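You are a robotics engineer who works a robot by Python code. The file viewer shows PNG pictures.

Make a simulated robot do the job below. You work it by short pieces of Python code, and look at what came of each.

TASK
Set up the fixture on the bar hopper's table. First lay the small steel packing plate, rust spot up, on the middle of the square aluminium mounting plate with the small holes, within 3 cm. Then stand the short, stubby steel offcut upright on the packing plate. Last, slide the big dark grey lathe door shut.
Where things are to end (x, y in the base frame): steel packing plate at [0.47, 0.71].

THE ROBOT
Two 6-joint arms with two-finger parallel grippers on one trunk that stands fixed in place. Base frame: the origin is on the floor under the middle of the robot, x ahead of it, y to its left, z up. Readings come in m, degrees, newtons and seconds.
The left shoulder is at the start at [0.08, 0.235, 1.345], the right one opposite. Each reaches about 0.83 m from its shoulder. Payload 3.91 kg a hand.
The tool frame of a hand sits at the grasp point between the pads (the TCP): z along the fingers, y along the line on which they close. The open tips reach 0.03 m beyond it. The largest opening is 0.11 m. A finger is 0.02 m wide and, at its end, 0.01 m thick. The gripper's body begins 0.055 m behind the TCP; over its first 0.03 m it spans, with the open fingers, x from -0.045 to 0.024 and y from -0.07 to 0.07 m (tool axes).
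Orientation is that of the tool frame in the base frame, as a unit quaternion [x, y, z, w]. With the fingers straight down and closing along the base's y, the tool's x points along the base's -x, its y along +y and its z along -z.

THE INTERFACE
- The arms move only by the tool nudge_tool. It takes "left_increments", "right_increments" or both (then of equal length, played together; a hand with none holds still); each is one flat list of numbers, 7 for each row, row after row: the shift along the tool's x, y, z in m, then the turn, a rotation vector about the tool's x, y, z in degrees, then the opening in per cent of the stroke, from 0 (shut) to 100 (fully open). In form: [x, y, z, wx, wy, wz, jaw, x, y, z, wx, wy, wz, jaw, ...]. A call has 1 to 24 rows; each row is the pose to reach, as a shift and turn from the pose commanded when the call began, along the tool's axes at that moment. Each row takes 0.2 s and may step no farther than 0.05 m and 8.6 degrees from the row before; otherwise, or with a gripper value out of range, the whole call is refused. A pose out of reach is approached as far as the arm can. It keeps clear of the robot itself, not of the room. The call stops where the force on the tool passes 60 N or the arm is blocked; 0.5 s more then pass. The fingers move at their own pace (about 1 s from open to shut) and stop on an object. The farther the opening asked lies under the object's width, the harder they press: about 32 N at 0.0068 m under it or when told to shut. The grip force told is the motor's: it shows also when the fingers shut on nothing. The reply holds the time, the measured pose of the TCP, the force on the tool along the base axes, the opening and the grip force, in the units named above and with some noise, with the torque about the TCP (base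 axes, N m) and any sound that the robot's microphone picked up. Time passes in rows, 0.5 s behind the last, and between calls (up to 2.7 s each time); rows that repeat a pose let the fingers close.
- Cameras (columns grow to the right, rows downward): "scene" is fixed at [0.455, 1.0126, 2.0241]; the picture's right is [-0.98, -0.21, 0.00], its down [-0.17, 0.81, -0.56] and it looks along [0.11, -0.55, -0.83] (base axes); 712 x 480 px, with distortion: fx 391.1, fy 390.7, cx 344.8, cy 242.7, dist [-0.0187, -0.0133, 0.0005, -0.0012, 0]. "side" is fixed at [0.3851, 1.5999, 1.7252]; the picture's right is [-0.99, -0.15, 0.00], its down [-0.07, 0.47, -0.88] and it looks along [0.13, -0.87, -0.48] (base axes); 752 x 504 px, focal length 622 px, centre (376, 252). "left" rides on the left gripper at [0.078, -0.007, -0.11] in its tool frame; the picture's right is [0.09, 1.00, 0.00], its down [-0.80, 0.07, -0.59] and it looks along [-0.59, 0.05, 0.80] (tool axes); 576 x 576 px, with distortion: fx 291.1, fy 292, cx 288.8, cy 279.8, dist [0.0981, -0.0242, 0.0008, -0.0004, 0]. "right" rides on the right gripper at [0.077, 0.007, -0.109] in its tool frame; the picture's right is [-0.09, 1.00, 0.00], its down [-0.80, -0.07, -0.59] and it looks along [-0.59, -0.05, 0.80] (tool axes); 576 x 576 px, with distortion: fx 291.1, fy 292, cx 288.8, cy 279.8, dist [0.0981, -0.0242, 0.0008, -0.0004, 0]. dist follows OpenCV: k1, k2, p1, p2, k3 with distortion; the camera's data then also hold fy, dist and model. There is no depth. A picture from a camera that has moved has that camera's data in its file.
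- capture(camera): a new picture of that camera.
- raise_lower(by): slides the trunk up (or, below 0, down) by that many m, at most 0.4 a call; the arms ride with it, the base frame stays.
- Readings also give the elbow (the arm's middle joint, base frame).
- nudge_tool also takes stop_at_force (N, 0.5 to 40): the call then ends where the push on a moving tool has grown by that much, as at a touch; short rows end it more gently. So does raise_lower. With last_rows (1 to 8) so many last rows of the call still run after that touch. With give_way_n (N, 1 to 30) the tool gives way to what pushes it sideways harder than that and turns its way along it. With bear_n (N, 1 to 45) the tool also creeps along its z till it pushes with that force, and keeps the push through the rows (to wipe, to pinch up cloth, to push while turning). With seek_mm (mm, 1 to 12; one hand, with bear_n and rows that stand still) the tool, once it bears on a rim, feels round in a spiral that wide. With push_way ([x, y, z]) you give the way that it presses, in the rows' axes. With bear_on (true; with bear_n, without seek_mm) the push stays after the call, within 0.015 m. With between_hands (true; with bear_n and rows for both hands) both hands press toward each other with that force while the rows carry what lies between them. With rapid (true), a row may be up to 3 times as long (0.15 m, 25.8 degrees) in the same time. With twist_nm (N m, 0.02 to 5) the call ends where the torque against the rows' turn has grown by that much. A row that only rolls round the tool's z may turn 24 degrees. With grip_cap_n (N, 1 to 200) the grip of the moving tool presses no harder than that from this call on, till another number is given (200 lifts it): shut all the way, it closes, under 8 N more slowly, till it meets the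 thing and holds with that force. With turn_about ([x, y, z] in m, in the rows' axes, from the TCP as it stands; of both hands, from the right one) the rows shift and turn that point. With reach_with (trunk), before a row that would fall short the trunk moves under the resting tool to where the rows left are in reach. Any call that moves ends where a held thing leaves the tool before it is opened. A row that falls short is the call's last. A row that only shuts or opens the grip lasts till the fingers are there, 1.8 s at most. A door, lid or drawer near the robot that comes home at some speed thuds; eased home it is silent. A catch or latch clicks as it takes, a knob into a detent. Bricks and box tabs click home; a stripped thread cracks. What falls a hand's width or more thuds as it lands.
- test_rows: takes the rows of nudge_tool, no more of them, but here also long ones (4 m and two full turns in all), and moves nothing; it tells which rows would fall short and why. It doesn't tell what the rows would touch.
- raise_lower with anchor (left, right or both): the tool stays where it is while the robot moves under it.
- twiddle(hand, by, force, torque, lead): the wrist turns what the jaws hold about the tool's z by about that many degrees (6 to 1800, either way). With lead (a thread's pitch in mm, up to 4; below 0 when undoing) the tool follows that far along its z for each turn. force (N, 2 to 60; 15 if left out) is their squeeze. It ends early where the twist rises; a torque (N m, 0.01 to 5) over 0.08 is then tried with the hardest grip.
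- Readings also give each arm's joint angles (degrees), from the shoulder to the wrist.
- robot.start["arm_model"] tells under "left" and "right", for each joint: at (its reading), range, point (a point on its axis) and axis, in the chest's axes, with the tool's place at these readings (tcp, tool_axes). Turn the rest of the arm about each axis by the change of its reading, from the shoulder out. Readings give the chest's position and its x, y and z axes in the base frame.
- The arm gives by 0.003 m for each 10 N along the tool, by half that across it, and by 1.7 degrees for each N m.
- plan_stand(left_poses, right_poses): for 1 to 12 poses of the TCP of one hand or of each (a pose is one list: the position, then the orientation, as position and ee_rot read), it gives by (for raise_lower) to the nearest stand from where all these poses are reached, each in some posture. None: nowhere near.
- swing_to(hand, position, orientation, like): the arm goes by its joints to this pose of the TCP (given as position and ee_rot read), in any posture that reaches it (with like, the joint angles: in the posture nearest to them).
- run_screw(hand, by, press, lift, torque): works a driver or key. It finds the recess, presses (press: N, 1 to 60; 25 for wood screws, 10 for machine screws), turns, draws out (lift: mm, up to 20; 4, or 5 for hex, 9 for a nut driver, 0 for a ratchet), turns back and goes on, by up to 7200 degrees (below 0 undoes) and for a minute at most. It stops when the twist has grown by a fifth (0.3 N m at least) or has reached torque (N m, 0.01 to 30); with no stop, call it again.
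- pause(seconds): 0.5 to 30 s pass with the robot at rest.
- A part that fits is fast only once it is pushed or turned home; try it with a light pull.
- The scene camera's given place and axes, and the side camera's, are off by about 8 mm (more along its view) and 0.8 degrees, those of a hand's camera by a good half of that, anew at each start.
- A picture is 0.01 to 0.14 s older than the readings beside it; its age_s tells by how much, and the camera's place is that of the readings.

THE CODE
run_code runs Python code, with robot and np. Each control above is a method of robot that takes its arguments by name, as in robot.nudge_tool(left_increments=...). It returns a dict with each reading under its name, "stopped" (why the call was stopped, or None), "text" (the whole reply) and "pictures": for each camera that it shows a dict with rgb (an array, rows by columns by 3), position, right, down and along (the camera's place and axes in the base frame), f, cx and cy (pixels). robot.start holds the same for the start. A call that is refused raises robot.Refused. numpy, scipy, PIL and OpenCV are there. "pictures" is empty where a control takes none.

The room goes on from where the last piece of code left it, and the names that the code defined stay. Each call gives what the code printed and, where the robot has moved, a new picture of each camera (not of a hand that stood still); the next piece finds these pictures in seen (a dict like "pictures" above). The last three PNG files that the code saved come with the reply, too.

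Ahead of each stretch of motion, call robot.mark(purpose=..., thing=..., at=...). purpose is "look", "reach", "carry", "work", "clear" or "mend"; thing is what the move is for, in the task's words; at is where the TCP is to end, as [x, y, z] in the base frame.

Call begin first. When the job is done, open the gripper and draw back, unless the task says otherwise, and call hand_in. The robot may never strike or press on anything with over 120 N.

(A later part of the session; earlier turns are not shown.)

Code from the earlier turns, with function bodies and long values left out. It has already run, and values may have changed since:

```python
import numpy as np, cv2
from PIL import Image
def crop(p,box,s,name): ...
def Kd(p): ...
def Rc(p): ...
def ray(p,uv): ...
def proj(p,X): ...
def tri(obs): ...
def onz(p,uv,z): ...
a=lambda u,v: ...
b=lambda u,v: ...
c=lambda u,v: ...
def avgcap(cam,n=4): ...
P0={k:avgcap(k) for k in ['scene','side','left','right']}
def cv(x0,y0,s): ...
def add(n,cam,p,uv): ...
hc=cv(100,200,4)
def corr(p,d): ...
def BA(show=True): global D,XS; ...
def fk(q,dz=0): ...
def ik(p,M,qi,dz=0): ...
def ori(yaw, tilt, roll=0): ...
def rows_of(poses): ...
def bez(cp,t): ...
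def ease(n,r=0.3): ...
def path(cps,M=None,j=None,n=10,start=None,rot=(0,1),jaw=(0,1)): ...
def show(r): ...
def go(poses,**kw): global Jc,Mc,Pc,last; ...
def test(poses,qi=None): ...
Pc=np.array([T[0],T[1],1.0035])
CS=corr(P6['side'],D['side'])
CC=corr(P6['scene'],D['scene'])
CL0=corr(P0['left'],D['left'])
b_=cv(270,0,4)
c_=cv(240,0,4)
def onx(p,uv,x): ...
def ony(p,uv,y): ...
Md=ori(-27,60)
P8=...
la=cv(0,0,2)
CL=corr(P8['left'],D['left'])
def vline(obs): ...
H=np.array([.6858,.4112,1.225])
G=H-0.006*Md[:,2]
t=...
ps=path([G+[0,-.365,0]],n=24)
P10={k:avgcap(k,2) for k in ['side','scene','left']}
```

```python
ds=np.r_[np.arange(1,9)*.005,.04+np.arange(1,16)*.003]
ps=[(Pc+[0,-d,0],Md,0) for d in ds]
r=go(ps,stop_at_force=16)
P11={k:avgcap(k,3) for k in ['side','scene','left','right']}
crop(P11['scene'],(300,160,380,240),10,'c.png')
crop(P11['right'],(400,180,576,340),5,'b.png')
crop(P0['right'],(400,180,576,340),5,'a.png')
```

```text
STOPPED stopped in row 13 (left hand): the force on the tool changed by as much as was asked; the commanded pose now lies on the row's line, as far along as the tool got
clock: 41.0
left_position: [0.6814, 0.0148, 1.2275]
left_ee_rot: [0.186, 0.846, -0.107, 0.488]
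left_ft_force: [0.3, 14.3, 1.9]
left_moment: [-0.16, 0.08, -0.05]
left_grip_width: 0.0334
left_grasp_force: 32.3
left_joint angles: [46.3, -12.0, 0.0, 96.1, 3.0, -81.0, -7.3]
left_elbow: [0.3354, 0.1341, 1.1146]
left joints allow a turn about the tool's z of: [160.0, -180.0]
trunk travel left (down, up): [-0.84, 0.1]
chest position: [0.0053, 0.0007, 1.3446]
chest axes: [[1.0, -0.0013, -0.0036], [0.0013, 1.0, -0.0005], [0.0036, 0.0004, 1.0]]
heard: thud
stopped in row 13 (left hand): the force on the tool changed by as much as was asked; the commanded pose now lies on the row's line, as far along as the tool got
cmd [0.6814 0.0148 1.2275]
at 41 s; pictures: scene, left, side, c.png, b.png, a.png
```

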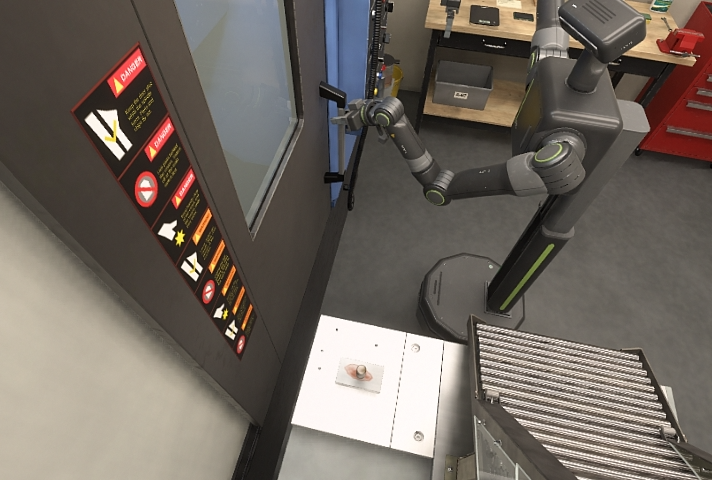

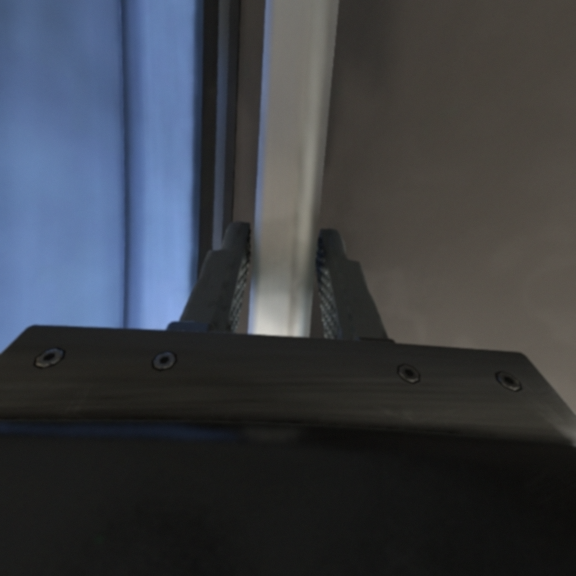

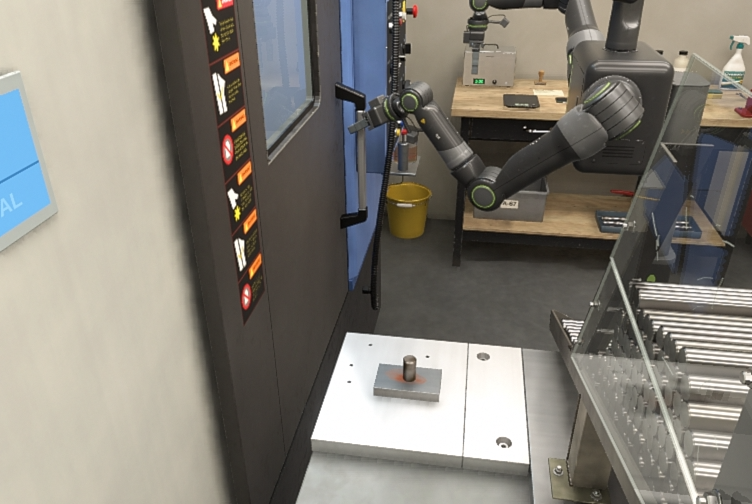

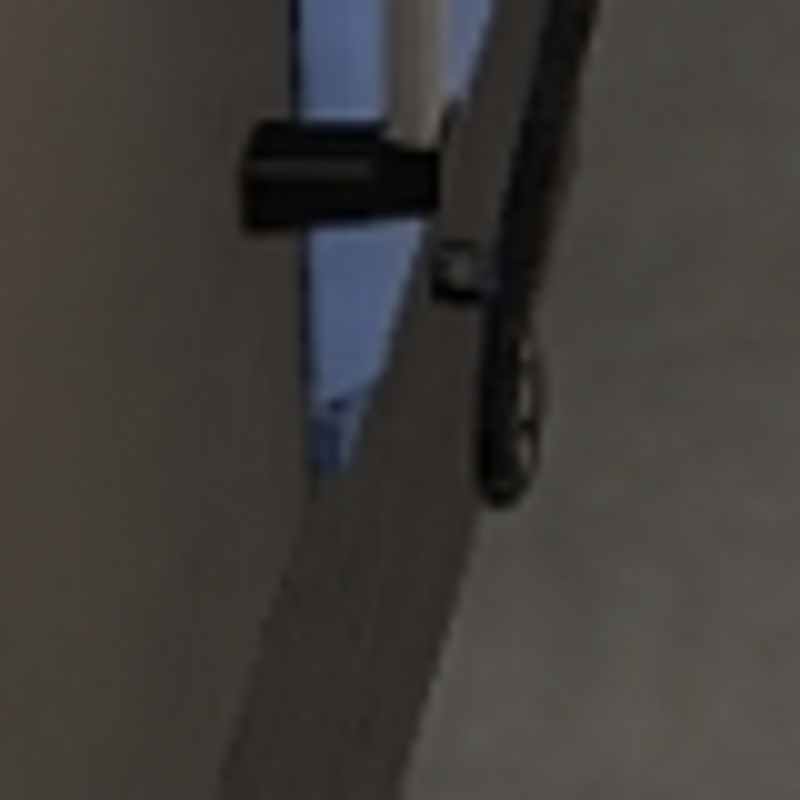

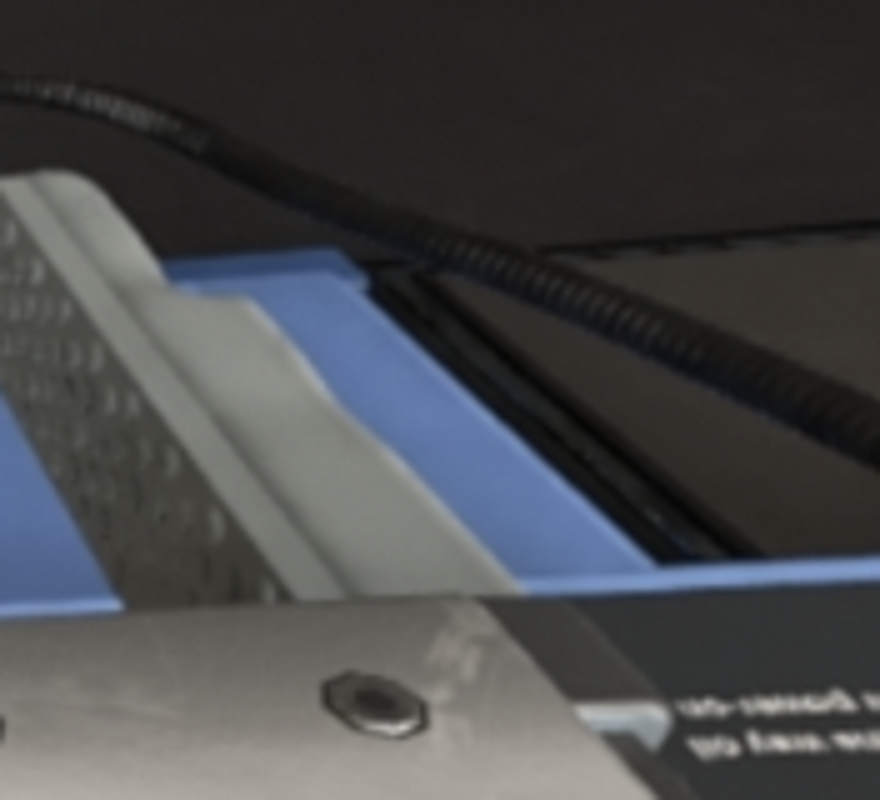

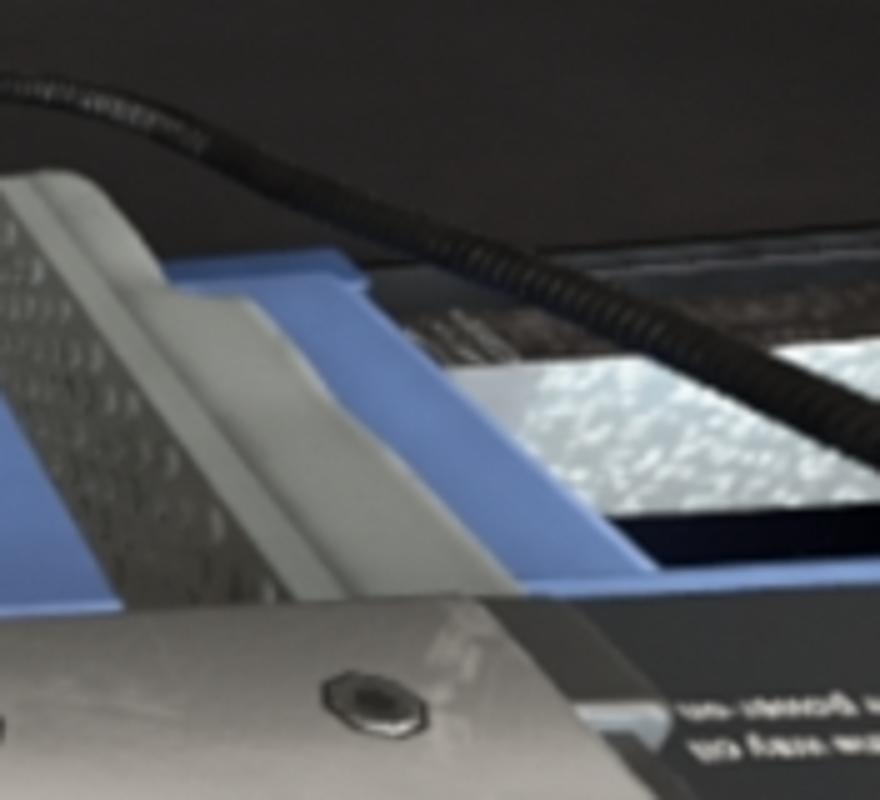

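```python
im=np.hstack([P10['left']['rgb'][0:240,60:280],P11['left']['rgb'][0:240,60:280]]).astype(float)
im=(255*(im/255)**0.6).astype(np.uint8);Image.fromarray(im).resize((1320,720),Image.BICUBIC).save('a.png')
for Pn in (P10,P11):
    C=corr(Pn['left'],D['left'])
    row=Pn['left']['rgb'][140:160].mean(0)
    print([(u,tuple(int(x) for x in row[u]),round(float(onx(C,np.array([u,150.]),.753)[1]),3)) for u in range(150,222,4)])
```

```text
[(150, (105, 133, 182), -0.101), (154, (88, 114, 162), -0.097), (158, (81, 105, 152), -0.093), (162, (78, 103, 147), -0.088), (166, (77, 102, 148), -0.084), (170, (76, 102, 151), -0.08), (174, (83, 111, 163), -0.077), (178, (84, 113, 166), -0.073), (182, (85, 113, 167), -0.069), (186, (84, 113, 167), -0.065), (190, (86, 116, 170), -0.061), (194, (85, 116, 170), -0.057), (198, (85, 114, 170), -0.054), (202, (49, 62, 89), -0.05), (206, (32, 32, 31), -0.046), (210, (32, 32, 30), -0.043), (214, (31, 31, 31), -0.039), (218, (60, 61, 70), -0.036)]
[(150, (100, 128, 175), -0.141), (154, (99, 127, 174), -0.137), (158, (100, 129, 176), -0.132), (162, (99, 127, 174), -0.128), (166, (98, 125, 171), -0.124), (170, (97, 125, 170), -0.12), (174, (99, 127, 173), -0.117), (178, (100, 128, 174), -0.113), (182, (100, 127, 173), -0.109), (186, (98, 123, 169), -0.105), (190, (89, 111, 153), -0.101), (194, (49, 63, 88), -0.098), (198, (35, 45, 63), -0.094), (202, (26, 28, 31), -0.09), (206, (27, 28, 27), -0.087), (210, (27, 27, 27), -0.083), (214, (31, 32, 36), -0.079), (218, (55, 62, 77), -0.076)]
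at 41 s; pictures: a.png
```

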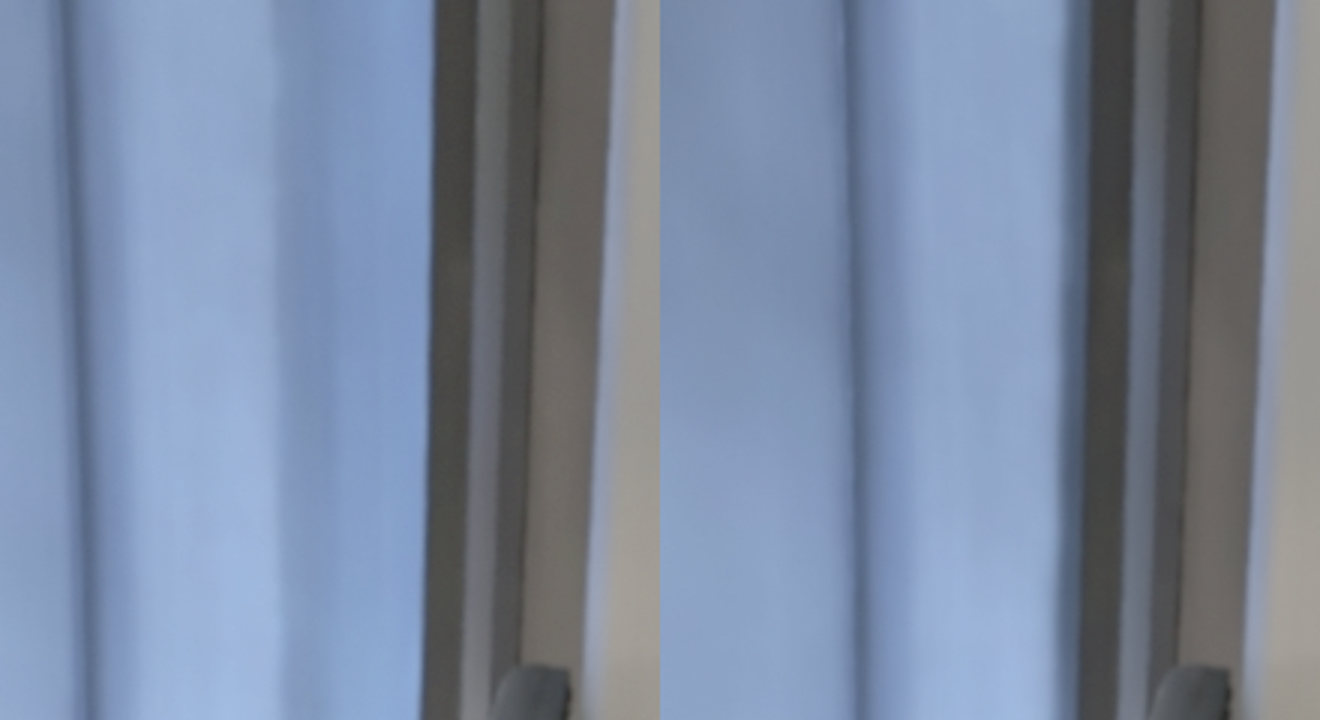

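```python
Pc=np.array([G[0],.0148,G[2]])
E=Pc-0.09*Md[:,2]+[0,.008,-.01]
A=[(Pc.copy(),Md,70.)];A+=path([E],n=7,start=A[-1])
t=robot.test_rows(left_increments=rows_of(A))['text'];print(t)
if 'every row' in t:
    robot.mark(purpose='clear',thing='lathe door',at=[float(x) for x in E])
    r=go(A)
    P12={k:avgcap(k,3) for k in ['side','scene','left']}
    crop(P12['side'],(300,320,550,490),4,'b.png')
    crop(P12['scene'],(280,300,480,470),5,'a.png')
    g=lambda p:cv2.cvtColor(p['scene']['rgb'][40:240,60:200],cv2.COLOR_RGB2GRAY).astype(np.float32)
    print('door shift px since stop',cv2.phaseCorrelate(g(P11),g(P12)))
```

```text
every row is in reach
clock: 44.3
left_position: [0.6101, 0.0494, 1.2647]
left_ee_rot: [0.19, 0.846, -0.105, 0.488]
left_ft_force: [0.3, 0.5, -0.2]
left_moment: [0.01, 0.01, -0.01]
left_grip_width: 0.0767
left_grasp_force: 0.0
left_joint angles: [43.5, -11.2, 0.0, 114.9, 4.3, -97.4, -7.6]
left_elbow: [0.3239, 0.1422, 1.1039]
left joints allow a turn about the tool's z of: [160.0, -180.0]
trunk travel left (down, up): [-0.84, 0.1]
chest position: [0.0049, -0.0026, 1.3451]
chest axes: [[1.0, 0.0, -0.0034], [0.0, 1.0, 0.0021], [0.0034, -0.0021, 1.0]]
cmd [0.6117 0.0582 1.263 ]
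door shift px since stop ((0.0002849208938329184, 0.0005266007489268532), 0.997218911714024)
at 44 s; pictures: scene, left, side, b.png, a.png
```

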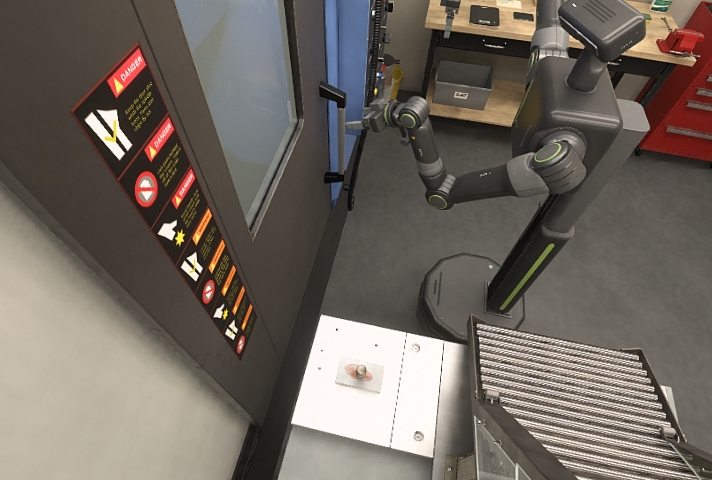

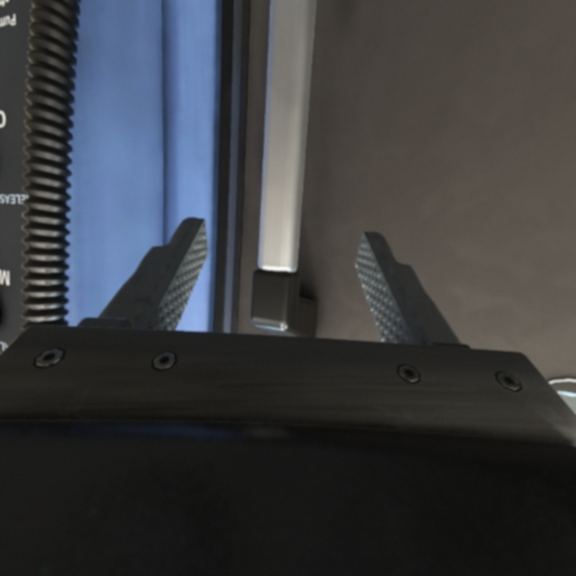

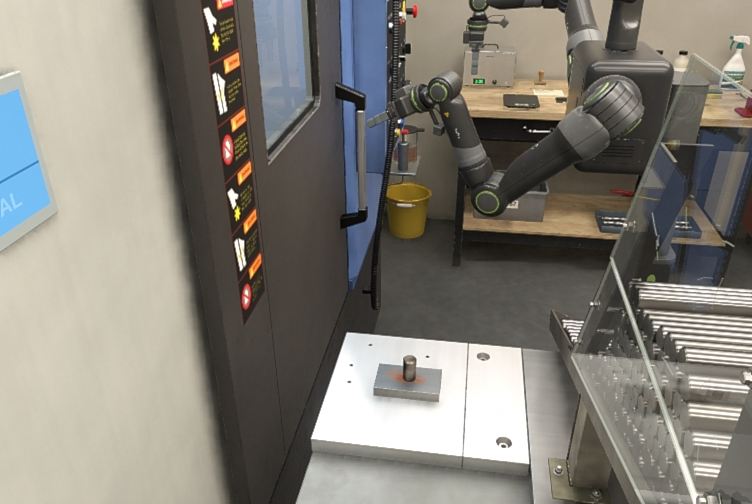

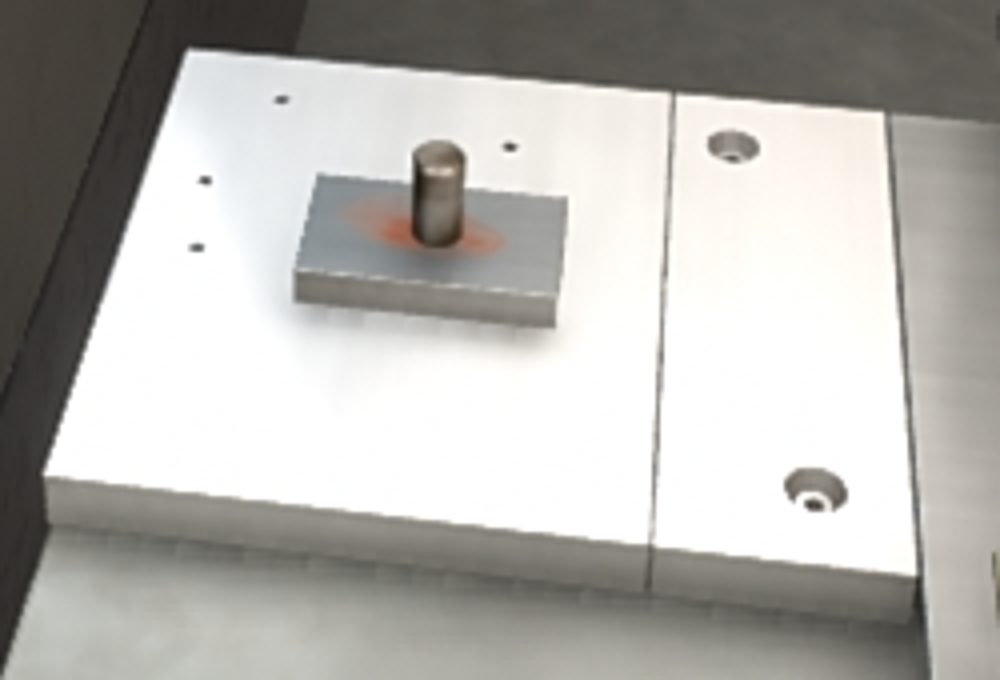

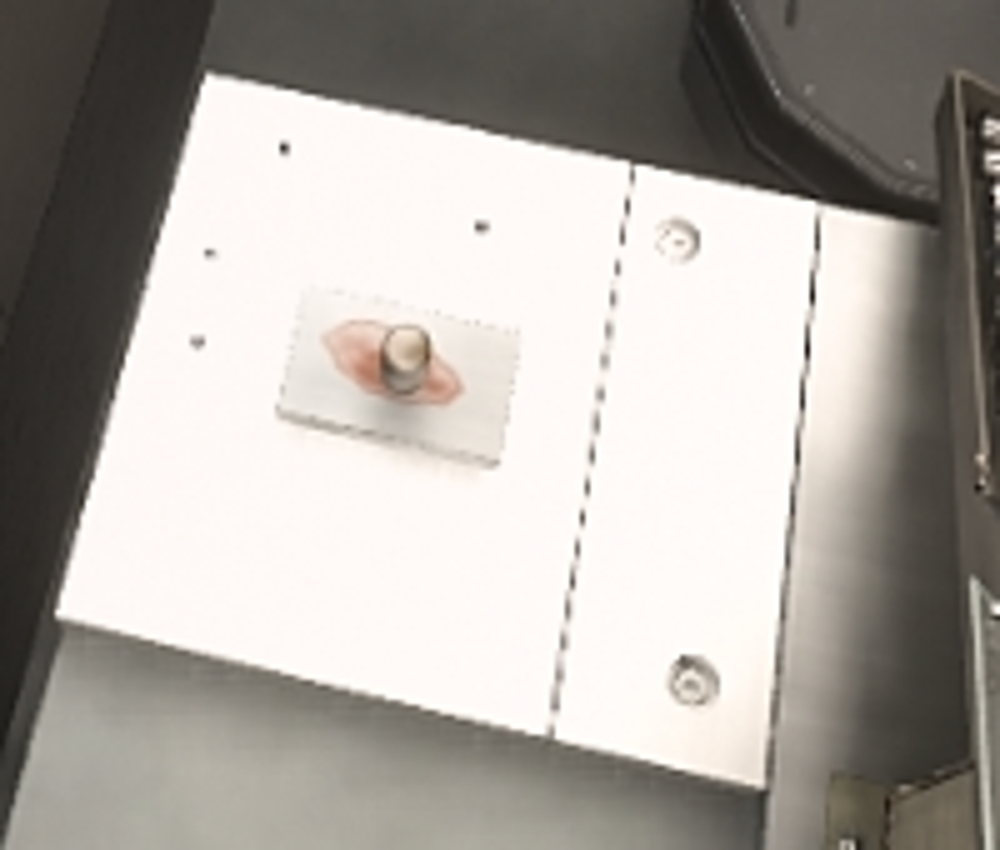

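Request:
hand_in()

```text
Handed in.
```

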